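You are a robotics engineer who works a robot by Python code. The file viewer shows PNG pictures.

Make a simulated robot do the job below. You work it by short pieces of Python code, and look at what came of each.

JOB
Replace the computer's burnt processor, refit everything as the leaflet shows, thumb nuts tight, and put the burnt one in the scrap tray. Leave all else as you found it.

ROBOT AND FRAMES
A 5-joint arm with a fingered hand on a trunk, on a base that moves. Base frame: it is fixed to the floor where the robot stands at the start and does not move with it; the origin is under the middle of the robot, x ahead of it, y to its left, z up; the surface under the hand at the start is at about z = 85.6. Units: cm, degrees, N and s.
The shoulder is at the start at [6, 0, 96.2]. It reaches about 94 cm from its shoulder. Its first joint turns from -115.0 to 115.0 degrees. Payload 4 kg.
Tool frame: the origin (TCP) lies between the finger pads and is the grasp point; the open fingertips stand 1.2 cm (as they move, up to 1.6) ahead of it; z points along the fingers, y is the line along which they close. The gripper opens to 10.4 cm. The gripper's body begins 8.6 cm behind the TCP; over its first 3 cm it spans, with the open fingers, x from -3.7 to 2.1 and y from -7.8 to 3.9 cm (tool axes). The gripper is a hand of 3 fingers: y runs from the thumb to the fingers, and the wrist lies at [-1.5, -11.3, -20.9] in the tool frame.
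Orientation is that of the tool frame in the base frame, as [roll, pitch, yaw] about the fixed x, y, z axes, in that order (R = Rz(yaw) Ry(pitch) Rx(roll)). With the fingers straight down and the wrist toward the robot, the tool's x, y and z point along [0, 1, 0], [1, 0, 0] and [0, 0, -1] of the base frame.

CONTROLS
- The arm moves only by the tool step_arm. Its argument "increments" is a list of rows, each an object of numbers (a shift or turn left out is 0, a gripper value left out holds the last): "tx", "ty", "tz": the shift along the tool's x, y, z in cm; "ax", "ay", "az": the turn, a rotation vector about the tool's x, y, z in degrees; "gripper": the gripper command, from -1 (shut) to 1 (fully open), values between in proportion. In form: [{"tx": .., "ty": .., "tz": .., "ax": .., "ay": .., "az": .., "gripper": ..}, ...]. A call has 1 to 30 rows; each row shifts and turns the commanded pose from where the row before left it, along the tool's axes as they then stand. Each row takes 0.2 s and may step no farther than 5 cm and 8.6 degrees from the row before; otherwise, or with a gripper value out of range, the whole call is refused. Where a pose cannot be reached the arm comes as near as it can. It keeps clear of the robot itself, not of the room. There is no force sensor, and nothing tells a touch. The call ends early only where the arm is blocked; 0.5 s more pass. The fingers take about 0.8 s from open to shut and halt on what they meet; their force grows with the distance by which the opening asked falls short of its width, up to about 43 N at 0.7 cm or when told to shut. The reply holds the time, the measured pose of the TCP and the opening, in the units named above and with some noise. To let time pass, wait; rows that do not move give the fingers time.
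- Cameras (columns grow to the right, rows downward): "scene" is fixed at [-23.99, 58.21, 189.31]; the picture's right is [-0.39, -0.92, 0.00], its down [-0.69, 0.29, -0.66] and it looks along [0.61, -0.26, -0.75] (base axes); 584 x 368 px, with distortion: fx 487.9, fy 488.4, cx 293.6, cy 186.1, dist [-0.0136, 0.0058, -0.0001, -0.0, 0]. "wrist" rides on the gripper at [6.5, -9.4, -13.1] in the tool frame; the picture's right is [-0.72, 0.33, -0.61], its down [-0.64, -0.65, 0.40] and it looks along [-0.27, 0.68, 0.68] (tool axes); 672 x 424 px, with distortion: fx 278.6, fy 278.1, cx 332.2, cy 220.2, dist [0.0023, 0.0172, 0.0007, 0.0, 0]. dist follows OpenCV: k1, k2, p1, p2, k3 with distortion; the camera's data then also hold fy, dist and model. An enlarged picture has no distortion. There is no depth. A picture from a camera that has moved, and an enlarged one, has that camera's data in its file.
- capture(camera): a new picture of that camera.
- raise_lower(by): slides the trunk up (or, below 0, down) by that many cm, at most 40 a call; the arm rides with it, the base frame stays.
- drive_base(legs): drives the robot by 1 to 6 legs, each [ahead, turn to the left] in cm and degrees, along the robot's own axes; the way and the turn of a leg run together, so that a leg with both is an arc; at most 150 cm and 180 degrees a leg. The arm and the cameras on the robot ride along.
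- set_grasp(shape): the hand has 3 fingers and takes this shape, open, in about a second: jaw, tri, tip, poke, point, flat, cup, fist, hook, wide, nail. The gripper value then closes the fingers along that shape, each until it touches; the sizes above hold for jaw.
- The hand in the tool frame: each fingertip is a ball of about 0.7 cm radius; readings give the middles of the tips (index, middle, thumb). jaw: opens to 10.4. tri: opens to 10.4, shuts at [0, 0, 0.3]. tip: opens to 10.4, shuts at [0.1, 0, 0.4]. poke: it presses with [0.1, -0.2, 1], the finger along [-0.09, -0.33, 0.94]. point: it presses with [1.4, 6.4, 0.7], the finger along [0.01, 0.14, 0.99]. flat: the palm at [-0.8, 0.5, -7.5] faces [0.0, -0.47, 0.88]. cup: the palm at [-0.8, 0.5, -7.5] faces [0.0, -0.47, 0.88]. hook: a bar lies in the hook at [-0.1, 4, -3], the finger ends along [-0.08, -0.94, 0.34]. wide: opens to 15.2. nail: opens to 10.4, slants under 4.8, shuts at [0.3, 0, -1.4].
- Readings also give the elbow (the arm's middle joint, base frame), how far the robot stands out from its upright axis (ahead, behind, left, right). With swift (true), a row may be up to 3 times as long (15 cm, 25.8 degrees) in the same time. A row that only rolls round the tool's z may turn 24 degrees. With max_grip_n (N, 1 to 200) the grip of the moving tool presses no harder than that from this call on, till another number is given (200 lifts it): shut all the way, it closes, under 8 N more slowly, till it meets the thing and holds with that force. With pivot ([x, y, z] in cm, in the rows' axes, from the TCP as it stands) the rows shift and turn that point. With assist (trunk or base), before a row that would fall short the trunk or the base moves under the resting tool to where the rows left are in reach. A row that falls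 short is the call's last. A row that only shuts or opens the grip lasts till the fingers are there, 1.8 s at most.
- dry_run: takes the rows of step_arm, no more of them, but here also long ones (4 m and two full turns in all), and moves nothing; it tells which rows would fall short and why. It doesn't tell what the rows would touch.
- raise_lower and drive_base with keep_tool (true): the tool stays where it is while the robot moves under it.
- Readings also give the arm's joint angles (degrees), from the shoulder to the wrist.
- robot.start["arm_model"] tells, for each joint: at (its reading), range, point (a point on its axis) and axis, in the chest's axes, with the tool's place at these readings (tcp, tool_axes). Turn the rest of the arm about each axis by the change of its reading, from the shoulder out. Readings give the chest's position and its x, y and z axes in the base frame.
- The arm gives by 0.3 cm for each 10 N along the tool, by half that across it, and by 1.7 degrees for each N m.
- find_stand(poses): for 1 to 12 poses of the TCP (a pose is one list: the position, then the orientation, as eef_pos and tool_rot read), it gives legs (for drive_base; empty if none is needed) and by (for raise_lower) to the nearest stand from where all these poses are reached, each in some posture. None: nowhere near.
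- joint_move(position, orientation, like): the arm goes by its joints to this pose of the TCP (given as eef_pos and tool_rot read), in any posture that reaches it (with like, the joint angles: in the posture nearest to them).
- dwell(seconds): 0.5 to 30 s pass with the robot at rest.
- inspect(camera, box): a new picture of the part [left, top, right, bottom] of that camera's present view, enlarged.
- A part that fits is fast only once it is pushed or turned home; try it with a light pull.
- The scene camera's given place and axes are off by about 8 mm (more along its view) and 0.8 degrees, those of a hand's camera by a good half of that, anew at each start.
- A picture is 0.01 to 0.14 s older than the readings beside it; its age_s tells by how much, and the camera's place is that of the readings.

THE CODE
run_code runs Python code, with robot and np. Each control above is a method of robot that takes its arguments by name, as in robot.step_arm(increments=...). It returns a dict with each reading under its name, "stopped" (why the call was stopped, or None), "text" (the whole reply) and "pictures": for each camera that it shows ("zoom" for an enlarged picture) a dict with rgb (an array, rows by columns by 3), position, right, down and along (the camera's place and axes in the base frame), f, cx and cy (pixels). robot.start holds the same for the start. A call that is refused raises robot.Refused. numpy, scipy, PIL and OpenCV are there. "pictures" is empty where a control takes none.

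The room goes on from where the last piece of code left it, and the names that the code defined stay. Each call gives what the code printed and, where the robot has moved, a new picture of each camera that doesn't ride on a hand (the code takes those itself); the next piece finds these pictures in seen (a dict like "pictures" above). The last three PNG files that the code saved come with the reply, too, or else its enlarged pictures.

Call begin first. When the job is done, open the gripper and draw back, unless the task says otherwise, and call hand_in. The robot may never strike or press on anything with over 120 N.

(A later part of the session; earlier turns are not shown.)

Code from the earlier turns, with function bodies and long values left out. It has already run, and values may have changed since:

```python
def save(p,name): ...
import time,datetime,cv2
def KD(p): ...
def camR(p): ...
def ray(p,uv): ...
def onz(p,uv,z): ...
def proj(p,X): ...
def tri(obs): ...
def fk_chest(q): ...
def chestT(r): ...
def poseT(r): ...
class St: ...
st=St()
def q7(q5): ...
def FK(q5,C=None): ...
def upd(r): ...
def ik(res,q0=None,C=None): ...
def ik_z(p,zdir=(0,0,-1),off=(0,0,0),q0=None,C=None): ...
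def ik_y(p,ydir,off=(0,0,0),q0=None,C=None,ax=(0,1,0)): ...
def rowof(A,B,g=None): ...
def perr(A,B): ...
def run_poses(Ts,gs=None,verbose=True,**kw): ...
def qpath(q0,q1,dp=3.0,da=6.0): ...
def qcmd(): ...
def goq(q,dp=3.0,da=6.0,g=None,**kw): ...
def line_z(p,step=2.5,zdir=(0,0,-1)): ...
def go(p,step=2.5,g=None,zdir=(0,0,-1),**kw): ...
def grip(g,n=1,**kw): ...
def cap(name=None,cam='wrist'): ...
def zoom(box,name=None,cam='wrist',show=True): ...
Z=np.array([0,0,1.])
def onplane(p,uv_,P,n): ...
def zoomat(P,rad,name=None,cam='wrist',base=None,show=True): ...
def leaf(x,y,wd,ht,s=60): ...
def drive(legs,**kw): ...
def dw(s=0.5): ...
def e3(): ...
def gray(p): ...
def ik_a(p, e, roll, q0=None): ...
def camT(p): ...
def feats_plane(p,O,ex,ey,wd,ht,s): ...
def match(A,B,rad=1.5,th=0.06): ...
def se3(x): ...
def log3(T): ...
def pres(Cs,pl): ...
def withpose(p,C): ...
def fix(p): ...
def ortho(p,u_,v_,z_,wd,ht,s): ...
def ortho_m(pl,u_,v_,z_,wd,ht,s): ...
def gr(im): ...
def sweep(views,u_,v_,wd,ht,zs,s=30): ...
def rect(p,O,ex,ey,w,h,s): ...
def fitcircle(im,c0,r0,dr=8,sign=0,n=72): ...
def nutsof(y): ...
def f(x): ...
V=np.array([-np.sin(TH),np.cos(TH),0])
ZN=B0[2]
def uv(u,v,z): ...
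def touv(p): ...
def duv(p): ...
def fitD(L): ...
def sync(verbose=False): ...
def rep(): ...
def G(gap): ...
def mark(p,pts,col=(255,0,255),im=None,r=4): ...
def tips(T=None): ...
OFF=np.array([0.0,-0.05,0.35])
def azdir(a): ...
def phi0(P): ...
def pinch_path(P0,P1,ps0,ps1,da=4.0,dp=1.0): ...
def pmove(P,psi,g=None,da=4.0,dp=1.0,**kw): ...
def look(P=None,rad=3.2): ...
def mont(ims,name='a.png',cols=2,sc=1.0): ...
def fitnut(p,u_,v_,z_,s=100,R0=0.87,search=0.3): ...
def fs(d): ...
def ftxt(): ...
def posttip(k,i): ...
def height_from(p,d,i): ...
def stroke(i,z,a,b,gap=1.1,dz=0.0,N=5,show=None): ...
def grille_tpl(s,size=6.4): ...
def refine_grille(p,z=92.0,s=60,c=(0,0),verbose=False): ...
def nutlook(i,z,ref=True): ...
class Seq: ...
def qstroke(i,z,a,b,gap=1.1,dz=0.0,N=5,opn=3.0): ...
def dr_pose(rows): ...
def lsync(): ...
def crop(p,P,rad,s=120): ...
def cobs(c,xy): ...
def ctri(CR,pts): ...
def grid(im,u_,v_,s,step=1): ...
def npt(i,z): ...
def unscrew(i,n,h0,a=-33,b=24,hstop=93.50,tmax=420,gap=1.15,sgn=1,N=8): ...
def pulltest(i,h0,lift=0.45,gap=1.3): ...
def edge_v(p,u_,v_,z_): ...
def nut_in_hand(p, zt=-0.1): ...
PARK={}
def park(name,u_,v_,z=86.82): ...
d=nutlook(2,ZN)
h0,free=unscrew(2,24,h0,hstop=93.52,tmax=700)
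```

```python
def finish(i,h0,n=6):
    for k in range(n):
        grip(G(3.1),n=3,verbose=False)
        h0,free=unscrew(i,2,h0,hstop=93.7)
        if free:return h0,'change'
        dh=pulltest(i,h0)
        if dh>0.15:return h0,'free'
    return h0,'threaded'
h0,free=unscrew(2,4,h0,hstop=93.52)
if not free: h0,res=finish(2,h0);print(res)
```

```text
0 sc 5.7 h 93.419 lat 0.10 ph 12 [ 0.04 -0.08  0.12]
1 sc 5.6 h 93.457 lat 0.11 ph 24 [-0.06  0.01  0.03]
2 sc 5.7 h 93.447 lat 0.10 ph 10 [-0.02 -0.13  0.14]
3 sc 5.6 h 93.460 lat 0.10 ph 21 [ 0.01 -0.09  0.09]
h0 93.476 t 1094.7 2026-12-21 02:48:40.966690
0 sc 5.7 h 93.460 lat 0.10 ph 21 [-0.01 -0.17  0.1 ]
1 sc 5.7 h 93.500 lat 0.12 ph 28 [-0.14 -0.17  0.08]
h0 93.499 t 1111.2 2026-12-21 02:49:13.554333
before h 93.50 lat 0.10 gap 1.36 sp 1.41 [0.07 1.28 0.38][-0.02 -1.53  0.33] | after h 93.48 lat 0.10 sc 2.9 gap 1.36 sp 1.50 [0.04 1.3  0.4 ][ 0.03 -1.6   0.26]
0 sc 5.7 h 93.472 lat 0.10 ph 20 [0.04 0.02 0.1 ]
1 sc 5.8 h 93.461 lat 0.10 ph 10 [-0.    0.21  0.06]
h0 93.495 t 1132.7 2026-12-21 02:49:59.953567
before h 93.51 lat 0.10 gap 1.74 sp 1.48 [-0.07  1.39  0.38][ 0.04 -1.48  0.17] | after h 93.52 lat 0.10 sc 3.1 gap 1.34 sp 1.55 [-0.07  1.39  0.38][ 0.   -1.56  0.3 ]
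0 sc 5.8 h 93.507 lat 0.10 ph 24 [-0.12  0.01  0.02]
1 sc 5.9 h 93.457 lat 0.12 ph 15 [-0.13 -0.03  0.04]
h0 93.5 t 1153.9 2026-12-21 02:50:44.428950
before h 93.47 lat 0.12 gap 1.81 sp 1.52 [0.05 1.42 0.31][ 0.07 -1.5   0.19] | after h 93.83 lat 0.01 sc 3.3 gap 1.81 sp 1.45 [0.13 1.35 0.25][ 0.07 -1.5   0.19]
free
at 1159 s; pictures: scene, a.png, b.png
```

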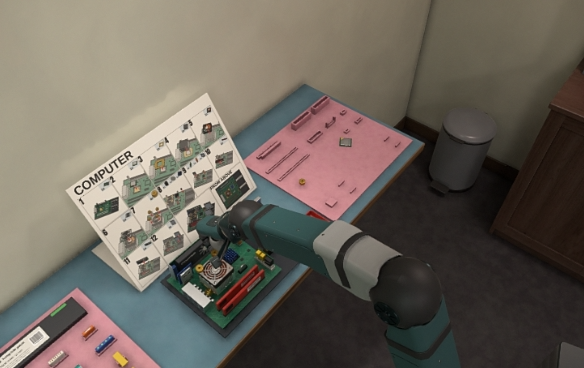

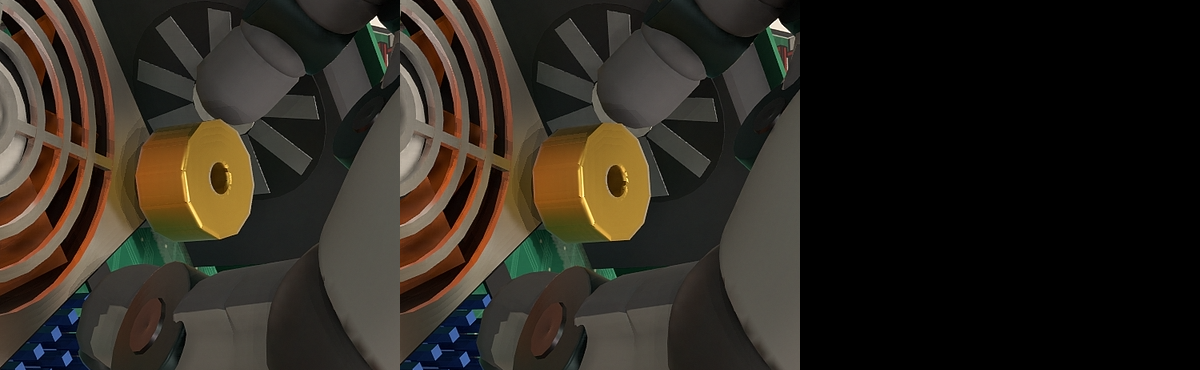

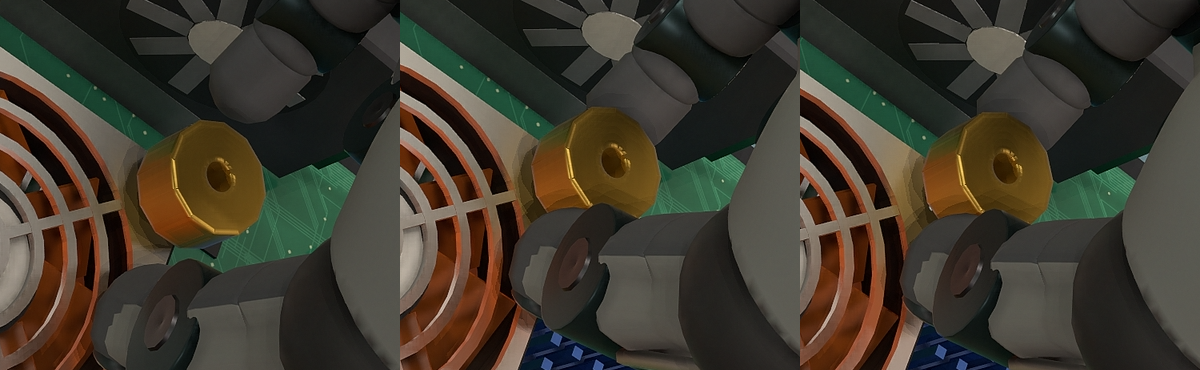

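```python
pmove(npt(2,95.0),0,dp=.25,verbose=False);d=nut_in_hand(look());print(fs(d),ftxt());save({'rgb':d['im']},'b.png')
assert d['score']>2.5
go(uv(2.5,-2.6,103),step=1.5,verbose=False)
go(uv(2.5,-41.5,103),step=3,verbose=False)
park('n2',2.5,-41.5,86.72)
```

```text
u 0.09 v 0.11 R 0.921 ph 23.3 sc 3.21 gap 1.81 sp 1.45 [0.13 1.35 0.25][ 0.07 -1.5   0.19]
t 1169.6 uvz [  2.48 -41.47  86.68] err [-0.02  0.03 -0.04] [-0.28 -0.05  0.12] gap 1.76 q [51.  41.9 72.4 28.4 -0.2]
u 2.54 v -41.17 R 0.876 ph 19.7 sc 4.33
at 1174 s; pictures: scene, b.png, a.png
```

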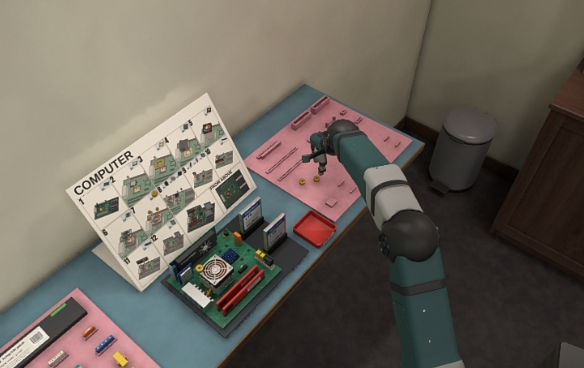

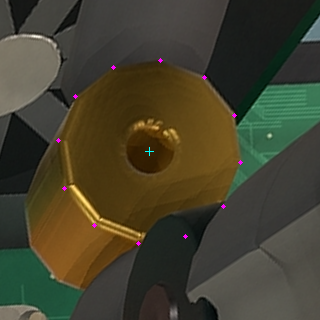

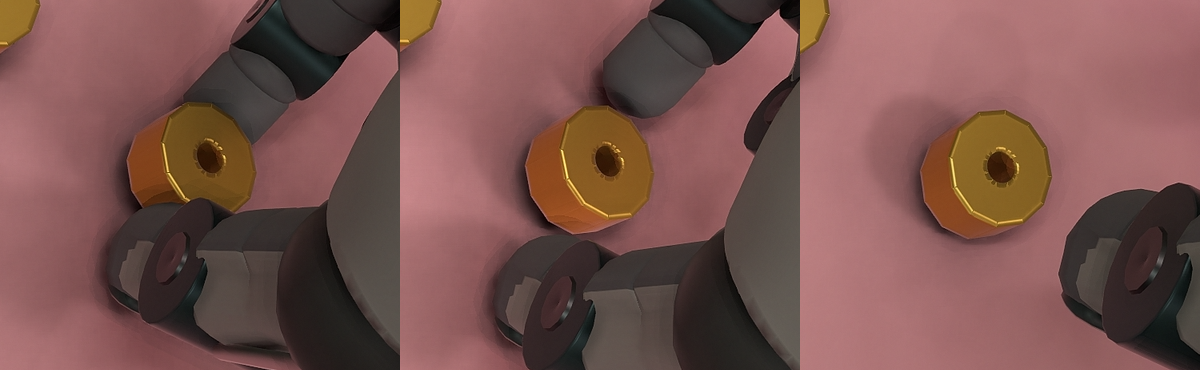

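```python
go(uv(2.5,-40,103),step=3,verbose=False);go(uv(2.5,2.4,103),step=4,verbose=False);sync()
go(uv(2.5,2.4,96),g=G(3.1),verbose=False);pmove(npt(1,92.9),0)
d=nutlook(1,ZN);print(fs(d),d['h'],d['lat']);save(d['p'],'b.png')
h0,free=unscrew(1,3,93.30)
```

```text
t 1181.0 uvz [ 2.66  2.35 93.31] err [ 0.11 -0.03  0.06] [-0.1  -0.    0.17] gap 3.12 q [13.1 18.  99.6 25.5 -0.2]
u 2.43 v 2.46 R 0.906 ph 26.8 sc 4.28 93.26086743359613 0.07275986329013984
0 sc 5.8 h 93.286 lat 0.08 ph 3 [-0.11  0.06  0.22]
1 sc 5.9 h 93.302 lat 0.08 ph 9 [ 0.01 -0.05  0.11]
2 sc 5.7 h 93.264 lat 0.08 ph 20 [-0.03 -0.05  0.13]
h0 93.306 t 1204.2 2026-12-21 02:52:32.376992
at 1204 s; pictures: scene, b.png, a.png
```

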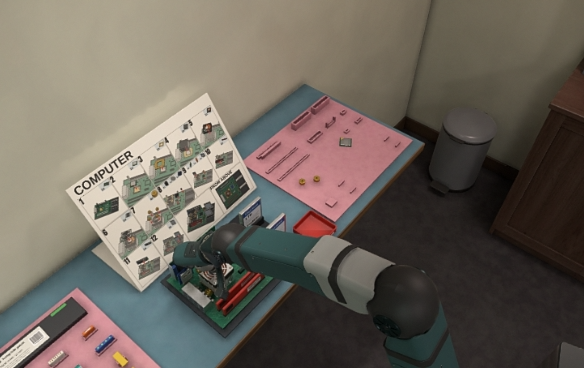

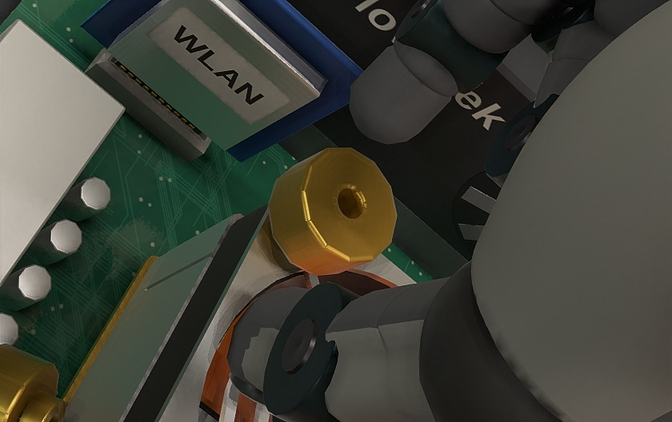

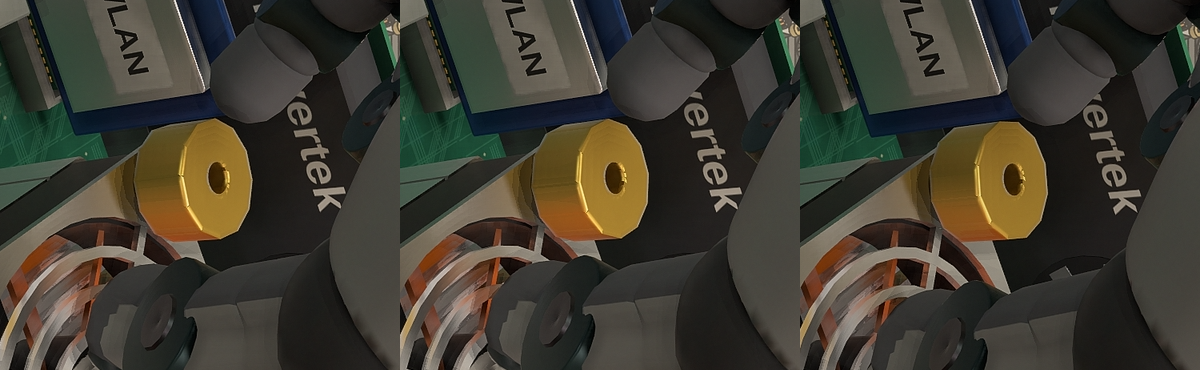

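```python
h0,free=unscrew(1,26,h0,hstop=93.52,tmax=700)
```

```text
0 sc 6.0 h 93.272 lat 0.09 ph 25 [0.14 0.1  0.08]
1 sc 6.0 h 93.270 lat 0.04 ph 24 [-0.2   0.    0.19]
2 sc 6.0 h 93.271 lat 0.03 ph 25 [-0.17 -0.06  0.19]
3 sc 5.9 h 93.253 lat 0.02 ph 20 [-0.09 -0.11  0.14]
4 sc 6.1 h 93.237 lat 0.07 ph 28 [ 0.05 -0.06  0.01]
5 sc 5.9 h 93.253 lat 0.06 ph 14 [-0.   -0.05 -0.  ]
6 sc 5.9 h 93.240 lat 0.06 ph 27 [-0.05  0.02  0.11]
7 sc 6.0 h 93.249 lat 0.07 ph 10 [-0.02  0.18  0.11]
8 sc 6.0 h 93.254 lat 0.07 ph 29 [0.01 0.02 0.13]
9 sc 6.0 h 93.289 lat 0.06 ph 3 [-0.   -0.02  0.08]
10 sc 5.9 h 93.289 lat 0.06 ph 24 [ 0.11  0.01 -0.03]
11 sc 5.8 h 93.309 lat 0.09 ph 17 [-0.05 -0.09  0.07]
12 sc 5.9 h 93.365 lat 0.06 ph 5 [-0.05 -0.05  0.03]
13 sc 6.0 h 93.407 lat 0.07 ph 14 [-0.13 -0.07  0.08]
14 sc 6.0 h 93.382 lat 0.04 ph 28 [ 0.01  0.01 -0.03]
15 sc 5.8 h 93.388 lat 0.04 ph 16 [-0.    0.03  0.01]
16 sc 5.9 h 93.440 lat 0.07 ph 2 [-0.04  0.03  0.08]
17 sc 5.9 h 93.395 lat 0.06 ph 18 [-0.01  0.09  0.09]
18 sc 5.9 h 93.401 lat 0.07 ph 0 [-0.05  0.12  0.09]
19 sc 6.0 h 93.397 lat 0.06 ph 17 [0.05 0.09 0.04]
20 sc 6.0 h 93.404 lat 0.06 ph 30 [ 0.04 -0.03 -0.13]
21 sc 5.9 h 93.426 lat 0.05 ph 14 [-0.01  0.01  0.15]
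22 sc 5.9 h 93.425 lat 0.04 ph 2 [0.08 0.05 0.2 ]
23 sc 5.9 h 93.428 lat 0.03 ph 17 [0.1  0.08 0.2 ]
24 sc 6.1 h 93.434 lat 0.04 ph 3 [-0.02  0.09  0.11]
25 sc 6.0 h 93.450 lat 0.04 ph 16 [-0.08  0.14  0.03]
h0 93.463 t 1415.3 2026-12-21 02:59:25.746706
at 1415 s; pictures: scene, a.png
```

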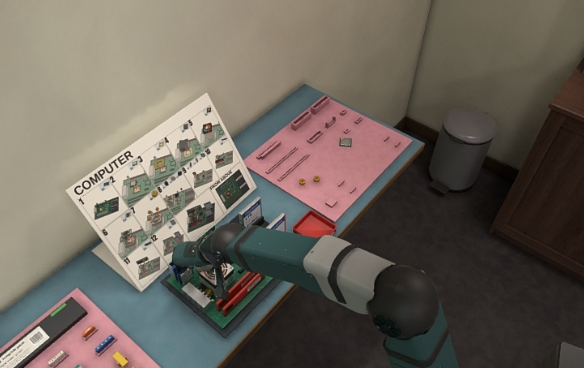

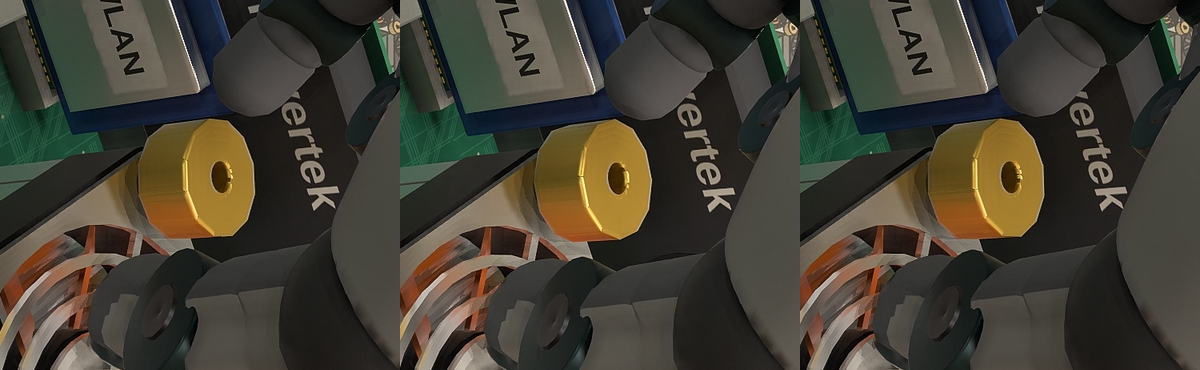

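```python
h0,free=unscrew(1,4,h0,hstop=93.53)
if not free: h0,res=finish(1,h0);print(res)
```

```text
0 sc 6.0 h 93.463 lat 0.04 ph 0 [-0.13 -0.09  0.18]
1 sc 5.9 h 93.559 lat 0.02 ph 18 [ 0.09  0.06 -0.09]
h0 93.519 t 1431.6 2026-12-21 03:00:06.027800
0 sc 5.8 h 93.471 lat 0.07 ph 29 [-0.11 -0.03  0.05]
1 sc 6.0 h 93.481 lat 0.07 ph 13 [ 0.   -0.03  0.08]
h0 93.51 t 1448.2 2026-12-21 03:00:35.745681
before h 93.44 lat 0.08 gap 1.41 sp 1.55 [0.12 1.33 0.34][ 0.04 -1.62  0.31] | after h 93.45 lat 0.07 sc 3.4 gap 1.63 sp 1.54 [0.07 1.32 0.33][ 0.04 -1.62  0.31]
0 sc 6.0 h 93.482 lat 0.07 ph 30 [-0.02  0.13  0.19]
1 sc 6.1 h 93.504 lat 0.07 ph 19 [ 0.09 -0.   -0.03]
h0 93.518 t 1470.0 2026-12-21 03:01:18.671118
before h 93.48 lat 0.09 gap 1.35 sp 1.62 [-0.01  1.32  0.46][ 0.02 -1.7   0.3 ] | after h 93.48 lat 0.08 sc 3.3 gap 0.99 sp 1.63 [0.   1.32 0.53][ 0.02 -1.7   0.3 ]
0 sc 5.7 h 93.516 lat 0.08 ph 2 [ 0.09 -0.01  0.02]
1 sc 6.1 h 93.479 lat 0.03 ph 18 [ 0.05 -0.    0.04]
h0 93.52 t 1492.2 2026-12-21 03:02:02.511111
before h 94.01 lat 0.21 gap 1.42 sp 1.48 [0.1  1.33 0.36][ 0.   -1.55  0.31] | after h 93.90 lat 0.11 sc 3.3 gap 1.34 sp 1.47 [0.05 1.22 0.43][ 0.12 -1.65  0.28]
0 sc 6.0 h 93.494 lat 0.07 ph 29 [0.07 0.11 0.05]
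1 sc 6.1 h 93.512 lat 0.07 ph 30 [-0.1   0.13 -0.04]
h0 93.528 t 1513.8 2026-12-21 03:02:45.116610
before h 93.48 lat 0.08 gap 1.59 sp 1.49 [0.05 1.41 0.41][-0.03 -1.47  0.18] | after h 93.47 lat 0.07 sc 3.1 gap 1.45 sp 1.42 [0.14 1.32 0.41][ 0.08 -1.5   0.32]
0 sc 5.8 h 93.539 lat 0.09 ph 0 [ 0.09 -0.05  0.04]
1 sc 5.9 h 93.530 lat 0.09 ph 0 [ 0.04 -0.08  0.02]
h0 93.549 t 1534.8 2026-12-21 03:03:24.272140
before h 93.46 lat 0.09 gap 1.58 sp 1.37 [0.12 1.29 0.38][ 0.15 -1.48  0.35] | after h 93.46 lat 0.07 sc 2.9 gap 1.53 sp 1.37 [0.12 1.29 0.38][ 0.15 -1.48  0.35]
0 sc 5.9 h 93.519 lat 0.08 ph 1 [-0.02  0.09 -0.06]
1 sc 5.9 h 93.510 lat 0.08 ph 0 [-0.04  0.13 -0.06]
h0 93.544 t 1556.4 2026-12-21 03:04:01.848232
before h 93.47 lat 0.08 gap 1.40 sp 1.36 [0.11 1.15 0.4 ][-0.03 -1.6   0.21] | after h 93.67 lat 0.01 sc 3.1 gap 1.52 sp 1.40 [0.11 1.15 0.4 ][-0.02 -1.64  0.19]
free
at 1561 s; pictures: scene, a.png, b.png
```

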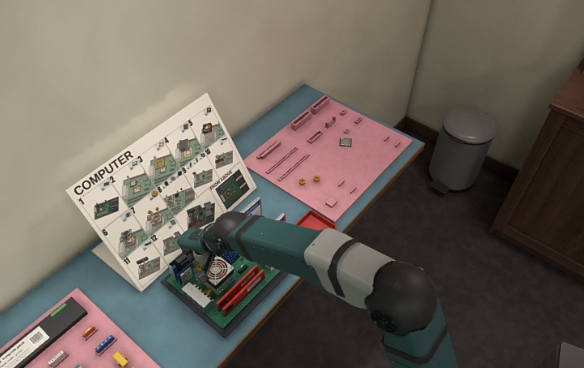

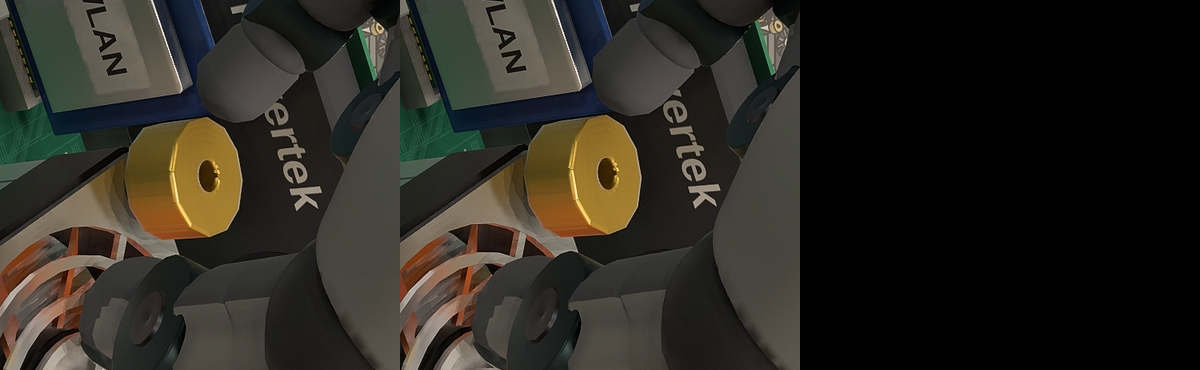

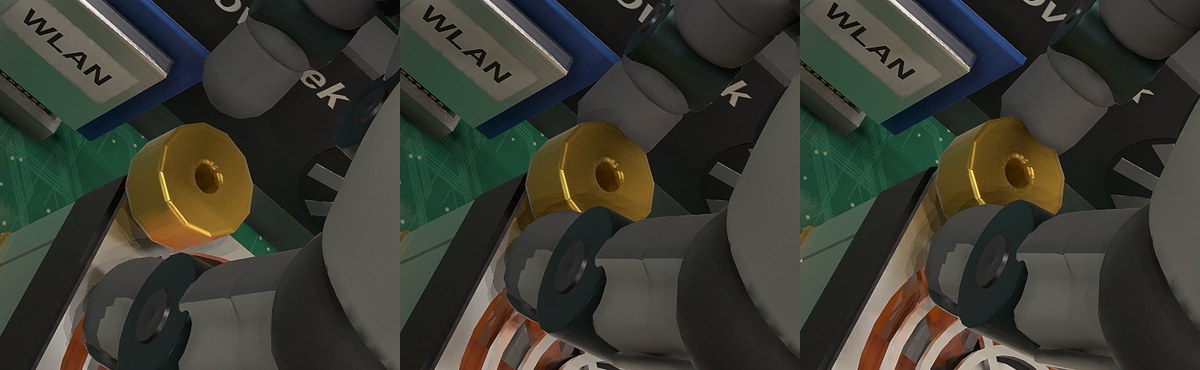

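```python
ims=[look()];print(fs(nut_in_hand(ims[-1])))
z=(st.Tc@np.r_[OFF,1])[2]
for dz in (0.2,0.4):
    pmove(npt(1,z+dz),0,dp=.1,verbose=False);ims.append(look());print(fs(nut_in_hand(ims[-1])),ftxt())
mont([np.asarray(x['rgb'])[30:400,140:540] for x in ims],'b.png',cols=3)
```

```text
u -0.33 v 0.23 R 0.897 ph 3.1 sc 3.13
u -0.34 v 0.26 R 0.901 ph 2.6 sc 2.90 gap 1.50 sp 1.30 [0.11 1.15 0.4 ][ 0.11 -1.55  0.31]
u -0.34 v 0.26 R 0.898 ph 30.0 sc 2.94 gap 1.50 sp 1.30 [0.11 1.15 0.4 ][ 0.11 -1.55  0.31]
at 1563 s; pictures: scene, b.png
```

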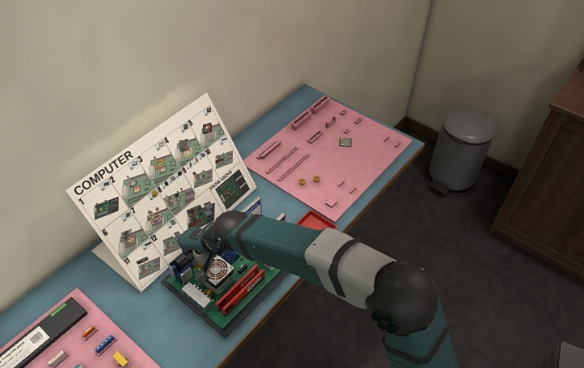

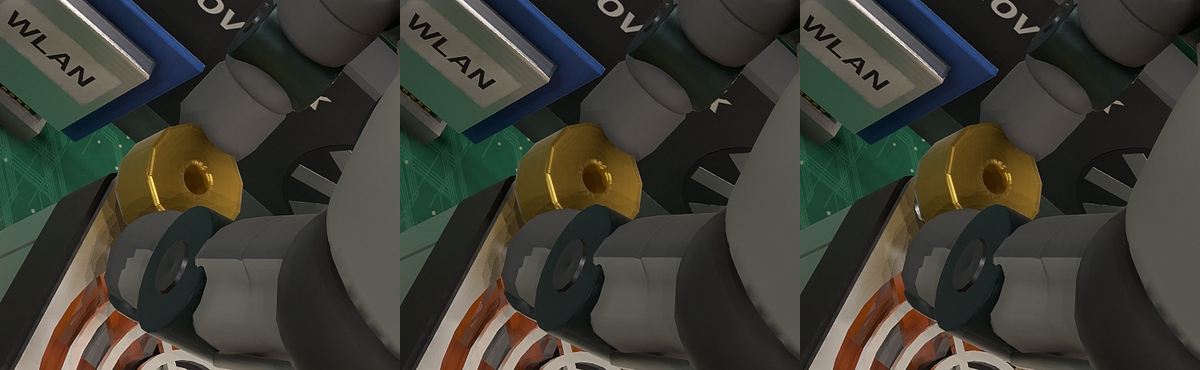

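```python
pmove(npt(1,95.2),0,dp=.25,verbose=False);d=nut_in_hand(look());print(fs(d),ftxt())
assert d['score']>2.3 and d['u']>-0.5
go(uv(2.5,2.4,102),step=1.0,verbose=False)
go(uv(0,-45,102),step=2,verbose=False);d=nut_in_hand(look());print(fs(d),ftxt())
park('n1',0,-45,86.95)
```

```text
u -0.34 v 0.25 R 0.896 ph 0.4 sc 3.10 gap 1.50 sp 1.30 [0.11 1.15 0.4 ][ 0.11 -1.55  0.31]
u -0.33 v 0.25 R 0.849 ph 2.2 sc 3.39 gap 1.50 sp 1.38 [0.11 1.15 0.4 ][-0.07 -1.62  0.32]
t 1576.0 uvz [ -0.03 -45.05  86.99] err [-0.03 -0.05  0.04] [-0.2  -0.09  0.14] gap 1.51 q [54.5 42.  72.1 28.6 -0.2]
u -0.01 v -44.86 R 0.865 ph 24.0 sc 4.18
at 1580 s; pictures: scene, a.png
```

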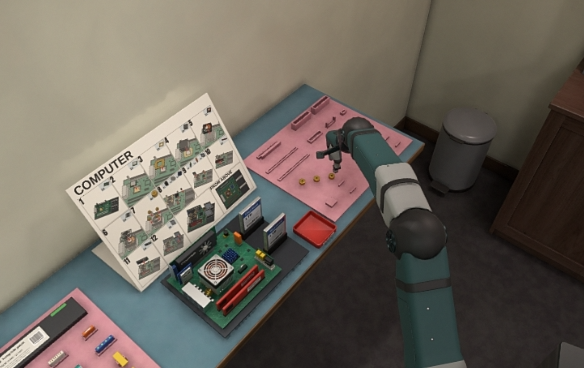

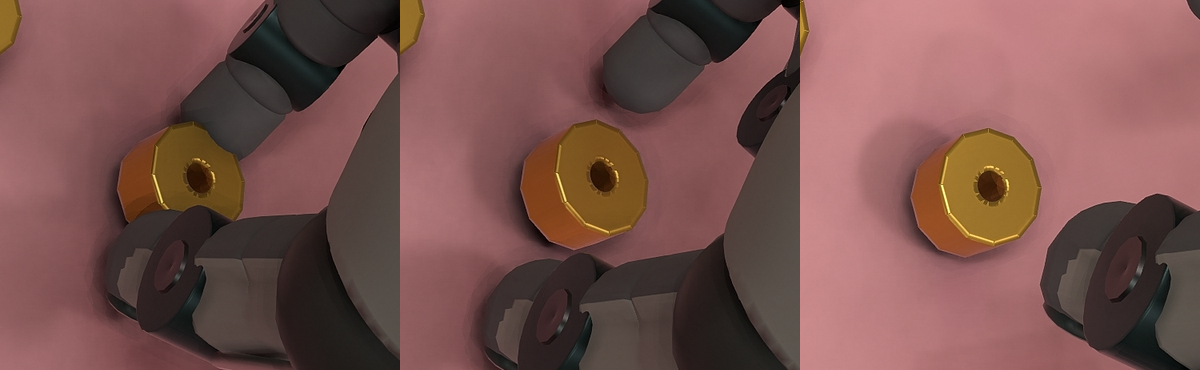

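```python
go(uv(0,-44,103),step=3,verbose=False);go(uv(-2,-3,103),step=4,verbose=False);sync()
SV=[]
for pos,e,roll in ((uv(-3,-4,100),40,0),(uv(0,1,100),45,-25),(uv(3,-5,102),75,0),(uv(2,-3,100),55,-25)):
    goq(ik_a(pos,e,roll),verbose=False);dw(.5);p=look(uv(0,0,90),6.5);SV.append(refine_grille(p,verbose=True))
mont(SV)
def vgrid(im,h_,z_,s):
    im=im.copy();H,W=im.shape[:2]
    for j in np.arange(np.ceil(z_-H/2/s),z_+H/2/s,0.5):
        y=int(round(H/2-(j-z_)*s));cv2.line(im,(0,y),(14,y),(255,0,255),1);cv2.putText(im,'%g'%j,(16,y+4),0,.4,(255,0,255),1)
        for k in np.arange(-5,6): cv2.drawMarker(im,(int(W/2+k*s),y),(255,0,255),cv2.MARKER_CROSS,5,1)
    return im
mont([vgrid(rect(SV[0],uv(-3.0,0,90),-V,Z,9,8,75),0,90,75),vgrid(rect(SV[1],uv(-3.0,0,90),-V,Z,9,8,75),0,90,75)],'b.png')
```

```text
grille shift 0.064 -0.06 4850
grille shift 0.016 -0.119 4689
grille shift 0.115 -0.118 5945
grille shift 0.038 -0.015 5169
at 1593 s; pictures: scene, a.png, b.png
```

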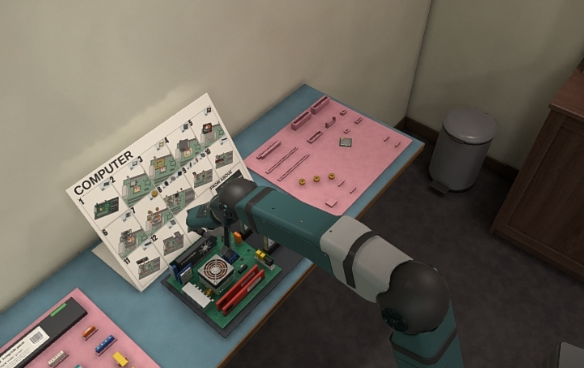

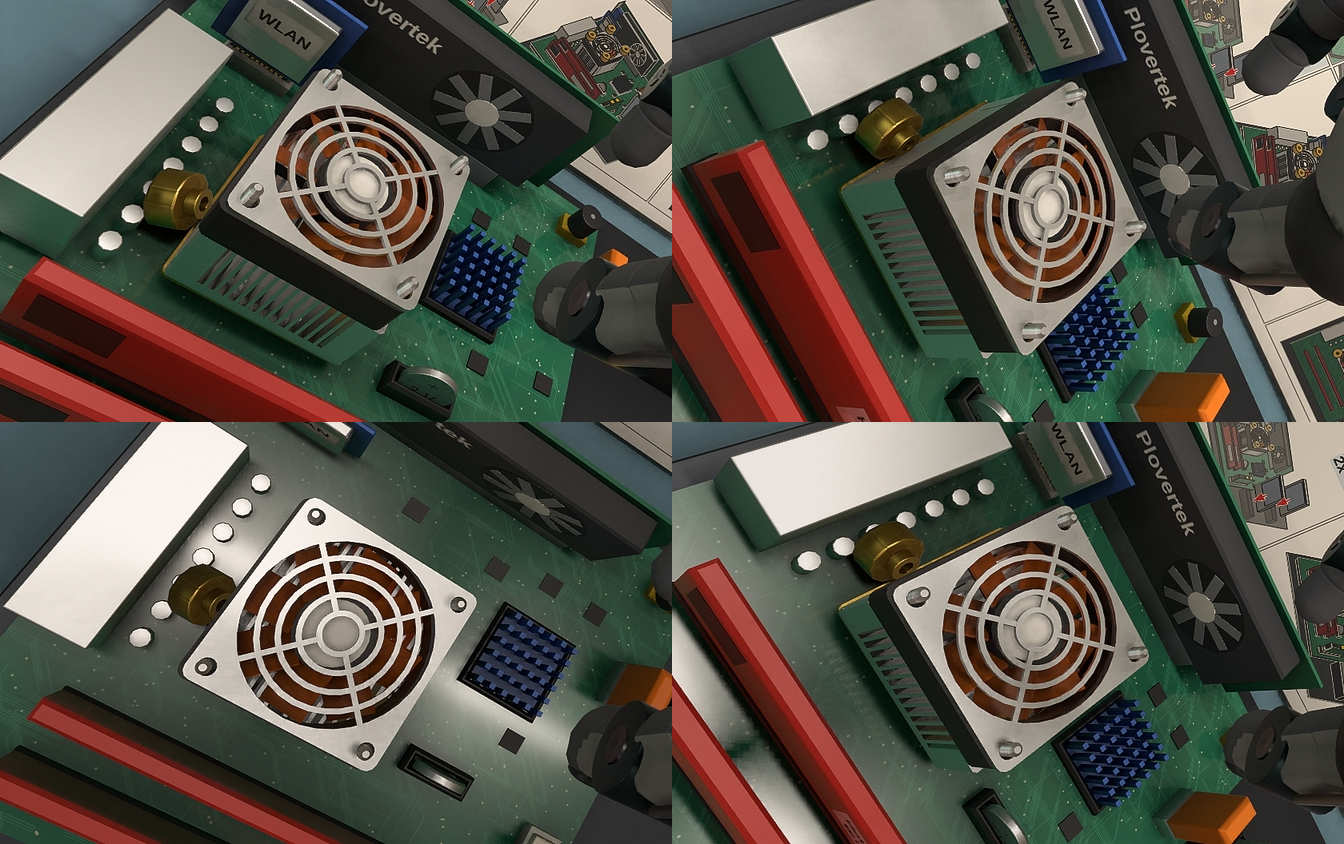

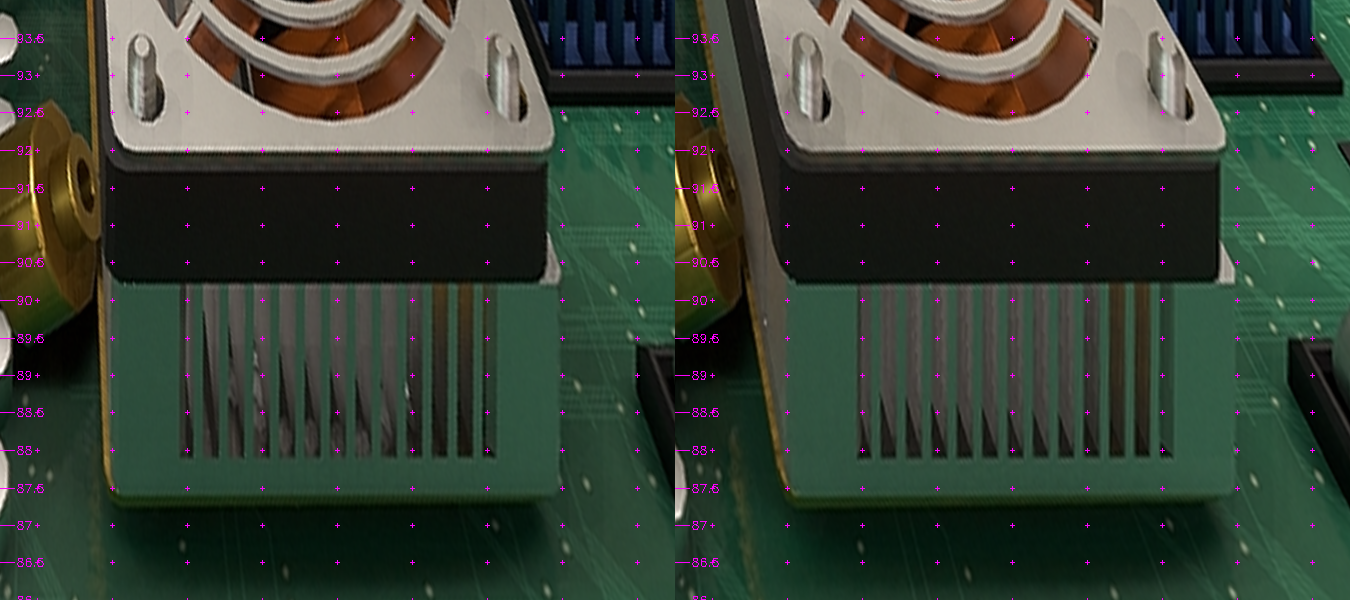

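```python
TV=[]
for pos,e,roll in ((uv(-4,12,102),53,0),(uv(2,20,102),70,0),(uv(0,8,100),70,-20)):
    goq(ik_a(pos,e,roll),verbose=False);dw(.5);TV.append(fix(cap()))
mont([grid(ortho(p,2,15,85.3,28,30,20),2,15,20,2) for p in TV],cols=3)
print('plate corner',sweep([[p] for p in TV],-10.5,9,2,2,np.arange(84.5,87,.05)))
print('mat2 edge',sweep([[p] for p in TV[:2]],0,24,4,2,np.arange(84.5,87,.05)))
print('leaflet corner',sweep([[p] for p in TV],14,14,2,2,np.arange(84.5,87,.05)))
print('board',sweep([[p] for p in SV],-4,1,1.5,1.2,np.arange(86,87.5,.05)),sweep([[p] for p in SV[1:]],-3.7,4,1.2,1.2,np.arange(86,87.5,.05)))
upd(robot.set_grasp(shape='jaw'))
grip(G(6.9),n=4);dw(.5);print(st.r['fingertips'])
```

```text
plate corner (84.5, nan)
mat2 edge (85.05, 0.87)
leaflet corner (85.05, 0.47)
board (87.25, 0.29) (87.45, 0.42)
t 1602.5 uvz [-0.06  7.88 99.82] err [-0.06 -0.12 -0.18] [-0.15 -0.11  0.06] gap 6.95 q [  6.1  22.5  78.1  59.4 -20.3]
[[0.57, 4.08, 0.42], [-1.13, 4.11, 0.36], [-0.04, -4.19, 0.32]]
at 1603 s; pictures: scene, a.png
```

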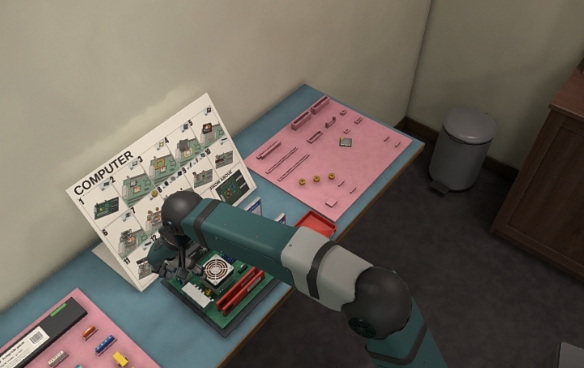

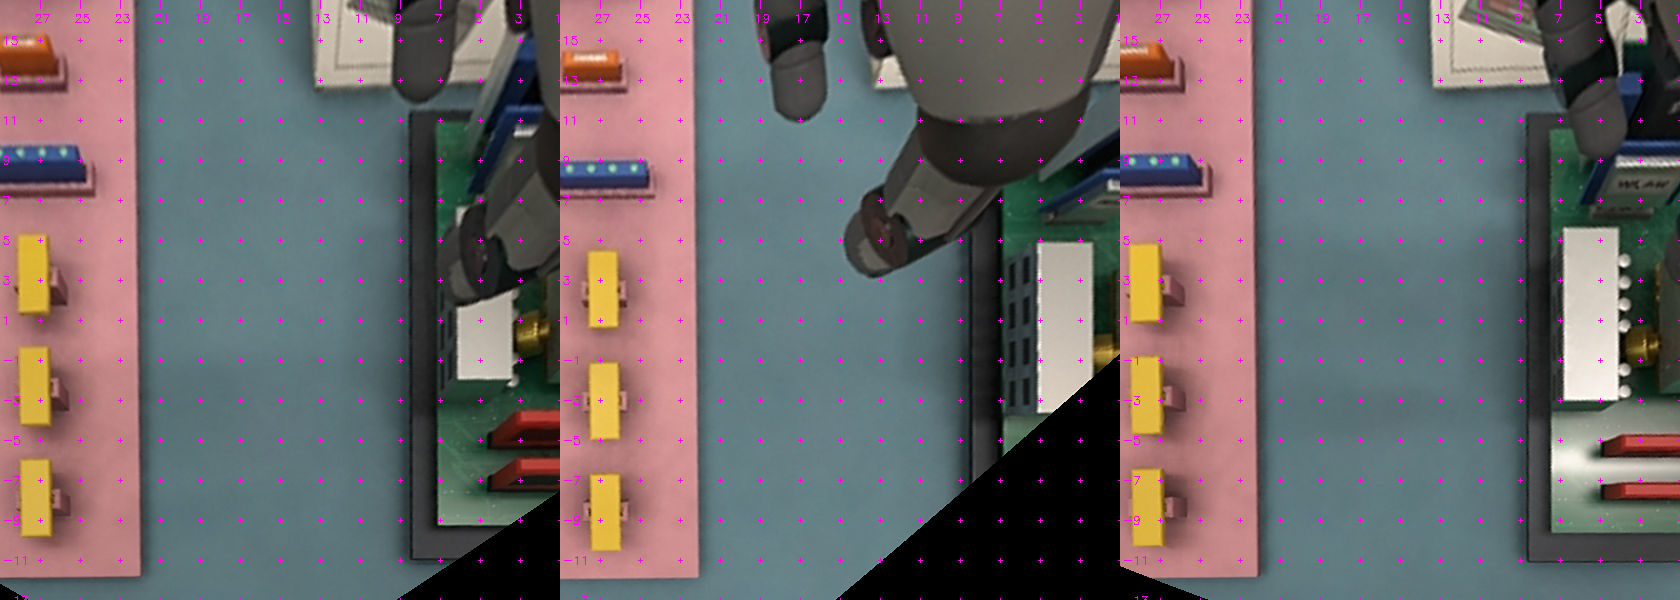

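```python
go(uv(0,0,99),verbose=False,g=G(7.2));sync()
go(uv(0,0.0,94),step=1.2);a=look(uv(0,0,92),6)
go(uv(0,0.0,91.5),step=.5);dw(.5);b=look(uv(0,0,91),6);print(touv(tips()))
c=zoomat(uv(0,0,92),9,cam='scene')
mont([a,b,c])
```

```text
t 1606.2 uvz [-0.04 -0.01 94.12] err [-0.04 -0.01  0.12] [ 0.   -0.    0.01] gap 7.29 q [ 15.5  13.2 104.8  24.9  -0.1]
t 1607.8 uvz [-0.04  0.07 91.45] err [-0.04  0.07 -0.05] [ 0.1 -0.   0.1] gap 7.29 q [ 15.4  14.9 107.1  21.    0. ]
[[ 4.28  0.71 91.01]
 [ 4.25 -1.06 91.08]
 [-4.37  0.03 91.15]]
at 1608 s; pictures: scene, a.png
```

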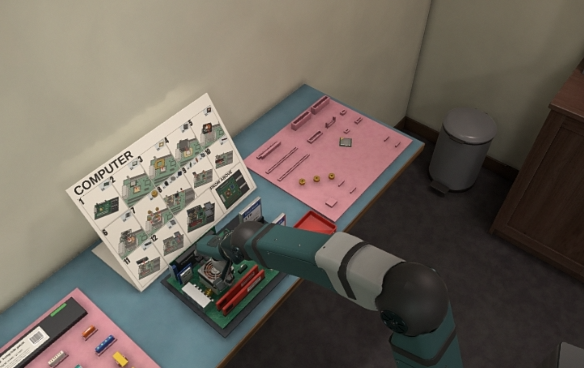

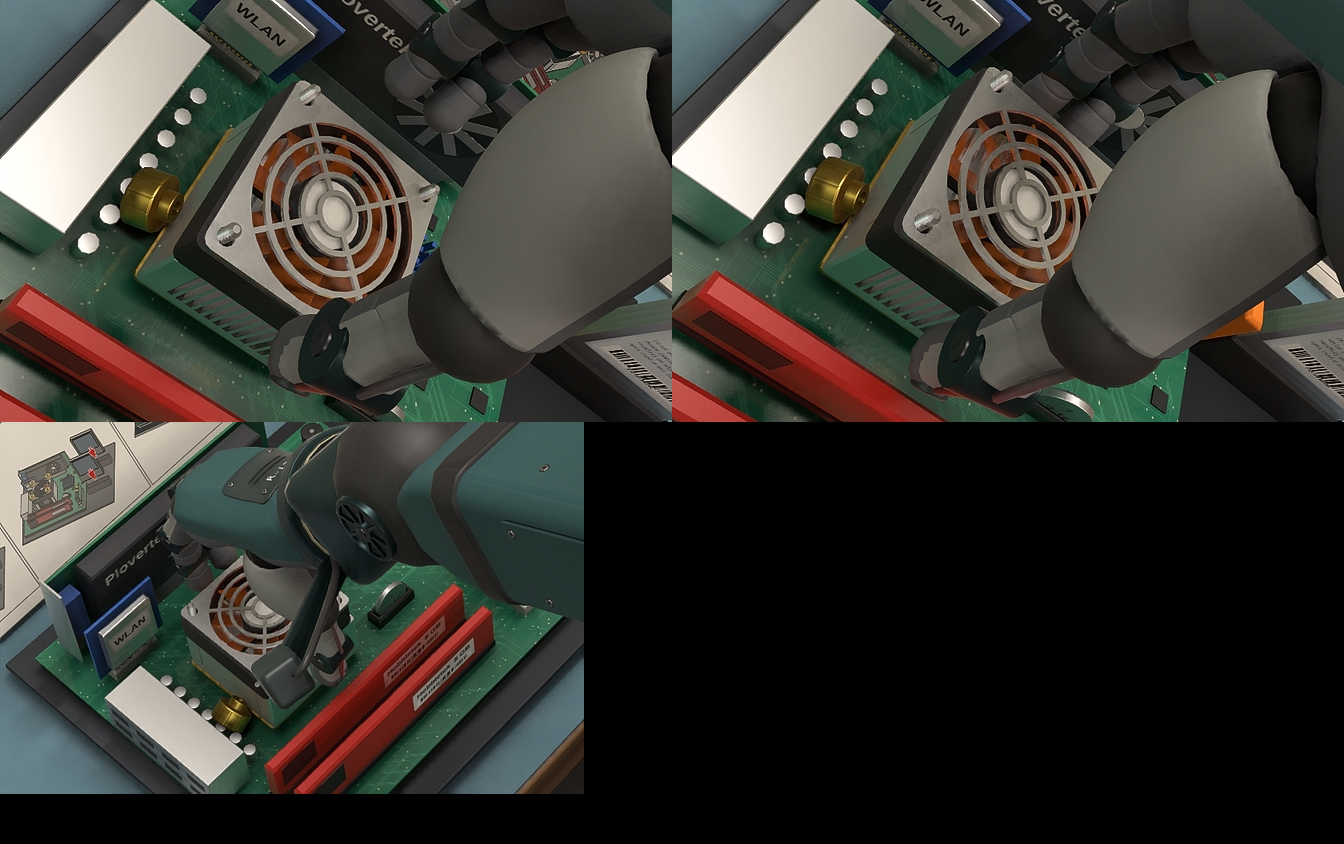

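```python
def ft3(): return 'gap %.2f '%st.r['finger_gap']+str(np.array(st.r['fingertips']).ravel())
def lk(rad=5.0): return look((st.T@[0,0,0,1])[:3],rad)
go(uv(0,0,91.6),verbose=False)
grip(G(5.3),n=7,max_grip_n=6);print(ft3());ims=[lk()]
for z_ in (92.1,93.0):
    go(uv(0,0,z_),step=.15);print(ft3());ims.append(lk())
mont(ims)
```

```text
t 1610.9 uvz [ 0.02  0.08 91.6 ] err [0.02 0.08 0.  ] [ 0.1  -0.    0.09] gap 5.56 q [ 15.4  14.8 107.1  21.1   0. ]
gap 5.56 [ 0.66  3.56  0.4  -1.06  3.56  0.39  0.   -3.43  0.29]
t 1612.0 uvz [ 0.04 -0.02 92.24] err [ 0.04 -0.02  0.14] [ 0.1  -0.   -0.01] gap 5.56 q [ 15.4  14.5 106.5  22.   -0.1]
gap 5.56 [ 0.66  3.56  0.4  -1.06  3.56  0.39  0.   -3.43  0.29]
t 1613.7 uvz [-0.04 -0.18 92.99] err [-0.04 -0.18 -0.01] [ 0.  0. -0.] gap 5.56 q [ 15.5  13.8 105.9  23.3  -0.1]
gap 5.56 [ 0.66  3.56  0.4  -1.06  3.56  0.39  0.   -3.43  0.29]
at 1614 s; pictures: scene, a.png
```

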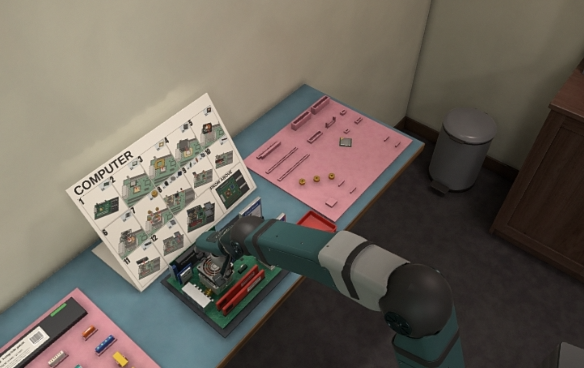

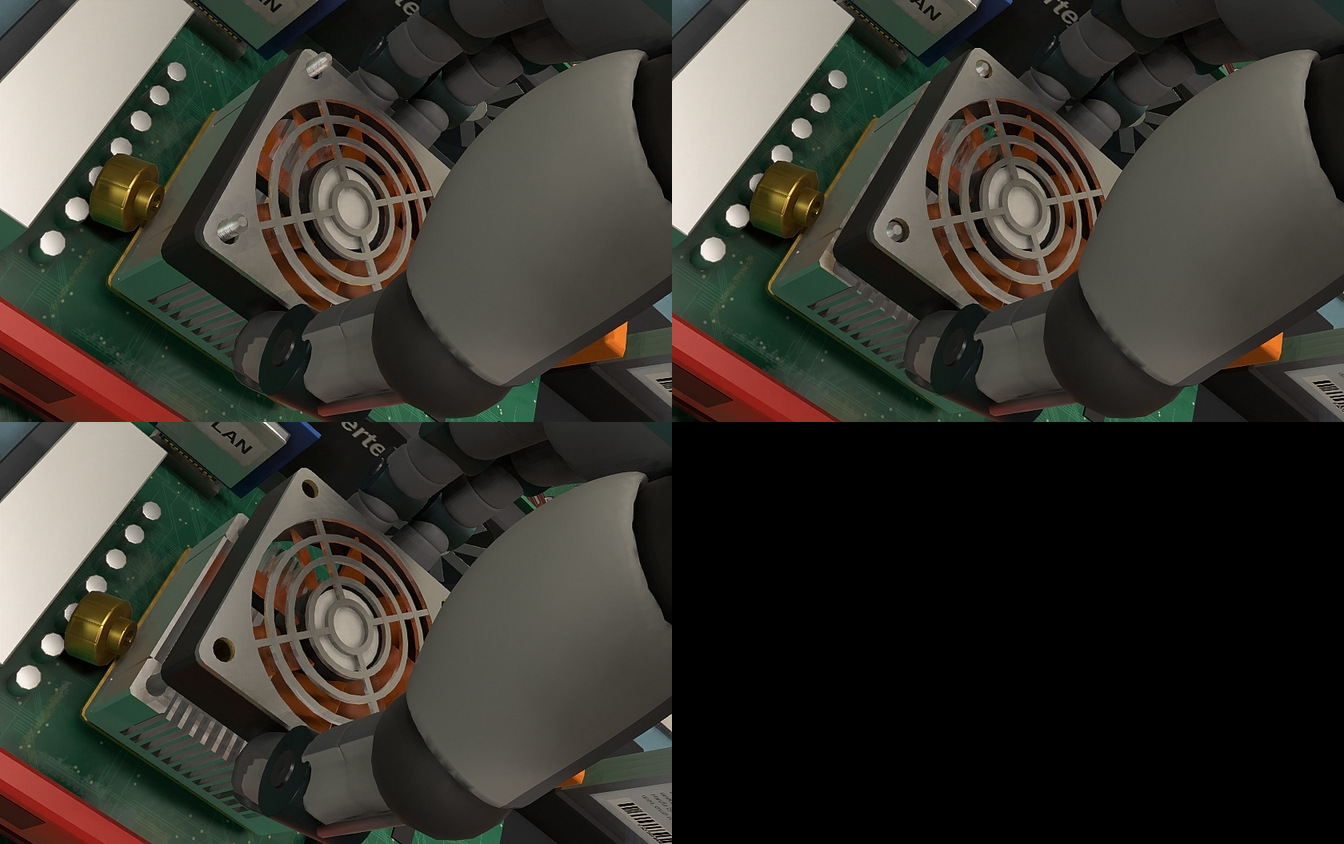

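```python
go(uv(0,0,94.8),step=.2,verbose=False);ims=[lk()];FANOFF=ims[0]
go(uv(0,0,97),step=.6,verbose=False)
go(uv(-5,15.5,97),step=1.0,verbose=False);go(uv(-5,15.5,88),step=.8,verbose=False);sync()
for z_ in (86.9,86.6,86.4):
    go(uv(-5,15.5,z_),step=.15);print(ft3());ims.append(lk())
mont(ims)
```

```text
t 1625.6 uvz [-4.93 15.44 86.96] err [ 0.07 -0.06  0.06] [ 0.07  0.12 -0.19] gap 5.56 q [ -1.5  15.3 114.8  13.    0.1]
gap 5.56 [ 0.66  3.56  0.4  -1.06  3.56  0.39  0.   -3.43  0.29]
t 1626.6 uvz [-4.93 15.47 86.69] err [ 0.07 -0.03  0.09] [ 0.07  0.12 -0.19] gap 5.56 q [ -1.5  15.8 114.8  12.5   0.2]
gap 5.56 [ 0.66  3.56  0.4  -1.06  3.56  0.39  0.   -3.43  0.29]
t 1627.2 uvz [-5.03 15.49 86.54] err [-0.03 -0.01  0.14] [ 0.07  0.12 -0.19] gap 5.56 q [ -1.5  15.8 115.1  12.2   0.2]
gap 5.56 [ 0.66  3.56  0.4  -1.06  3.56  0.39  0.   -3.43  0.29]
at 1627 s; pictures: scene, a.png
```

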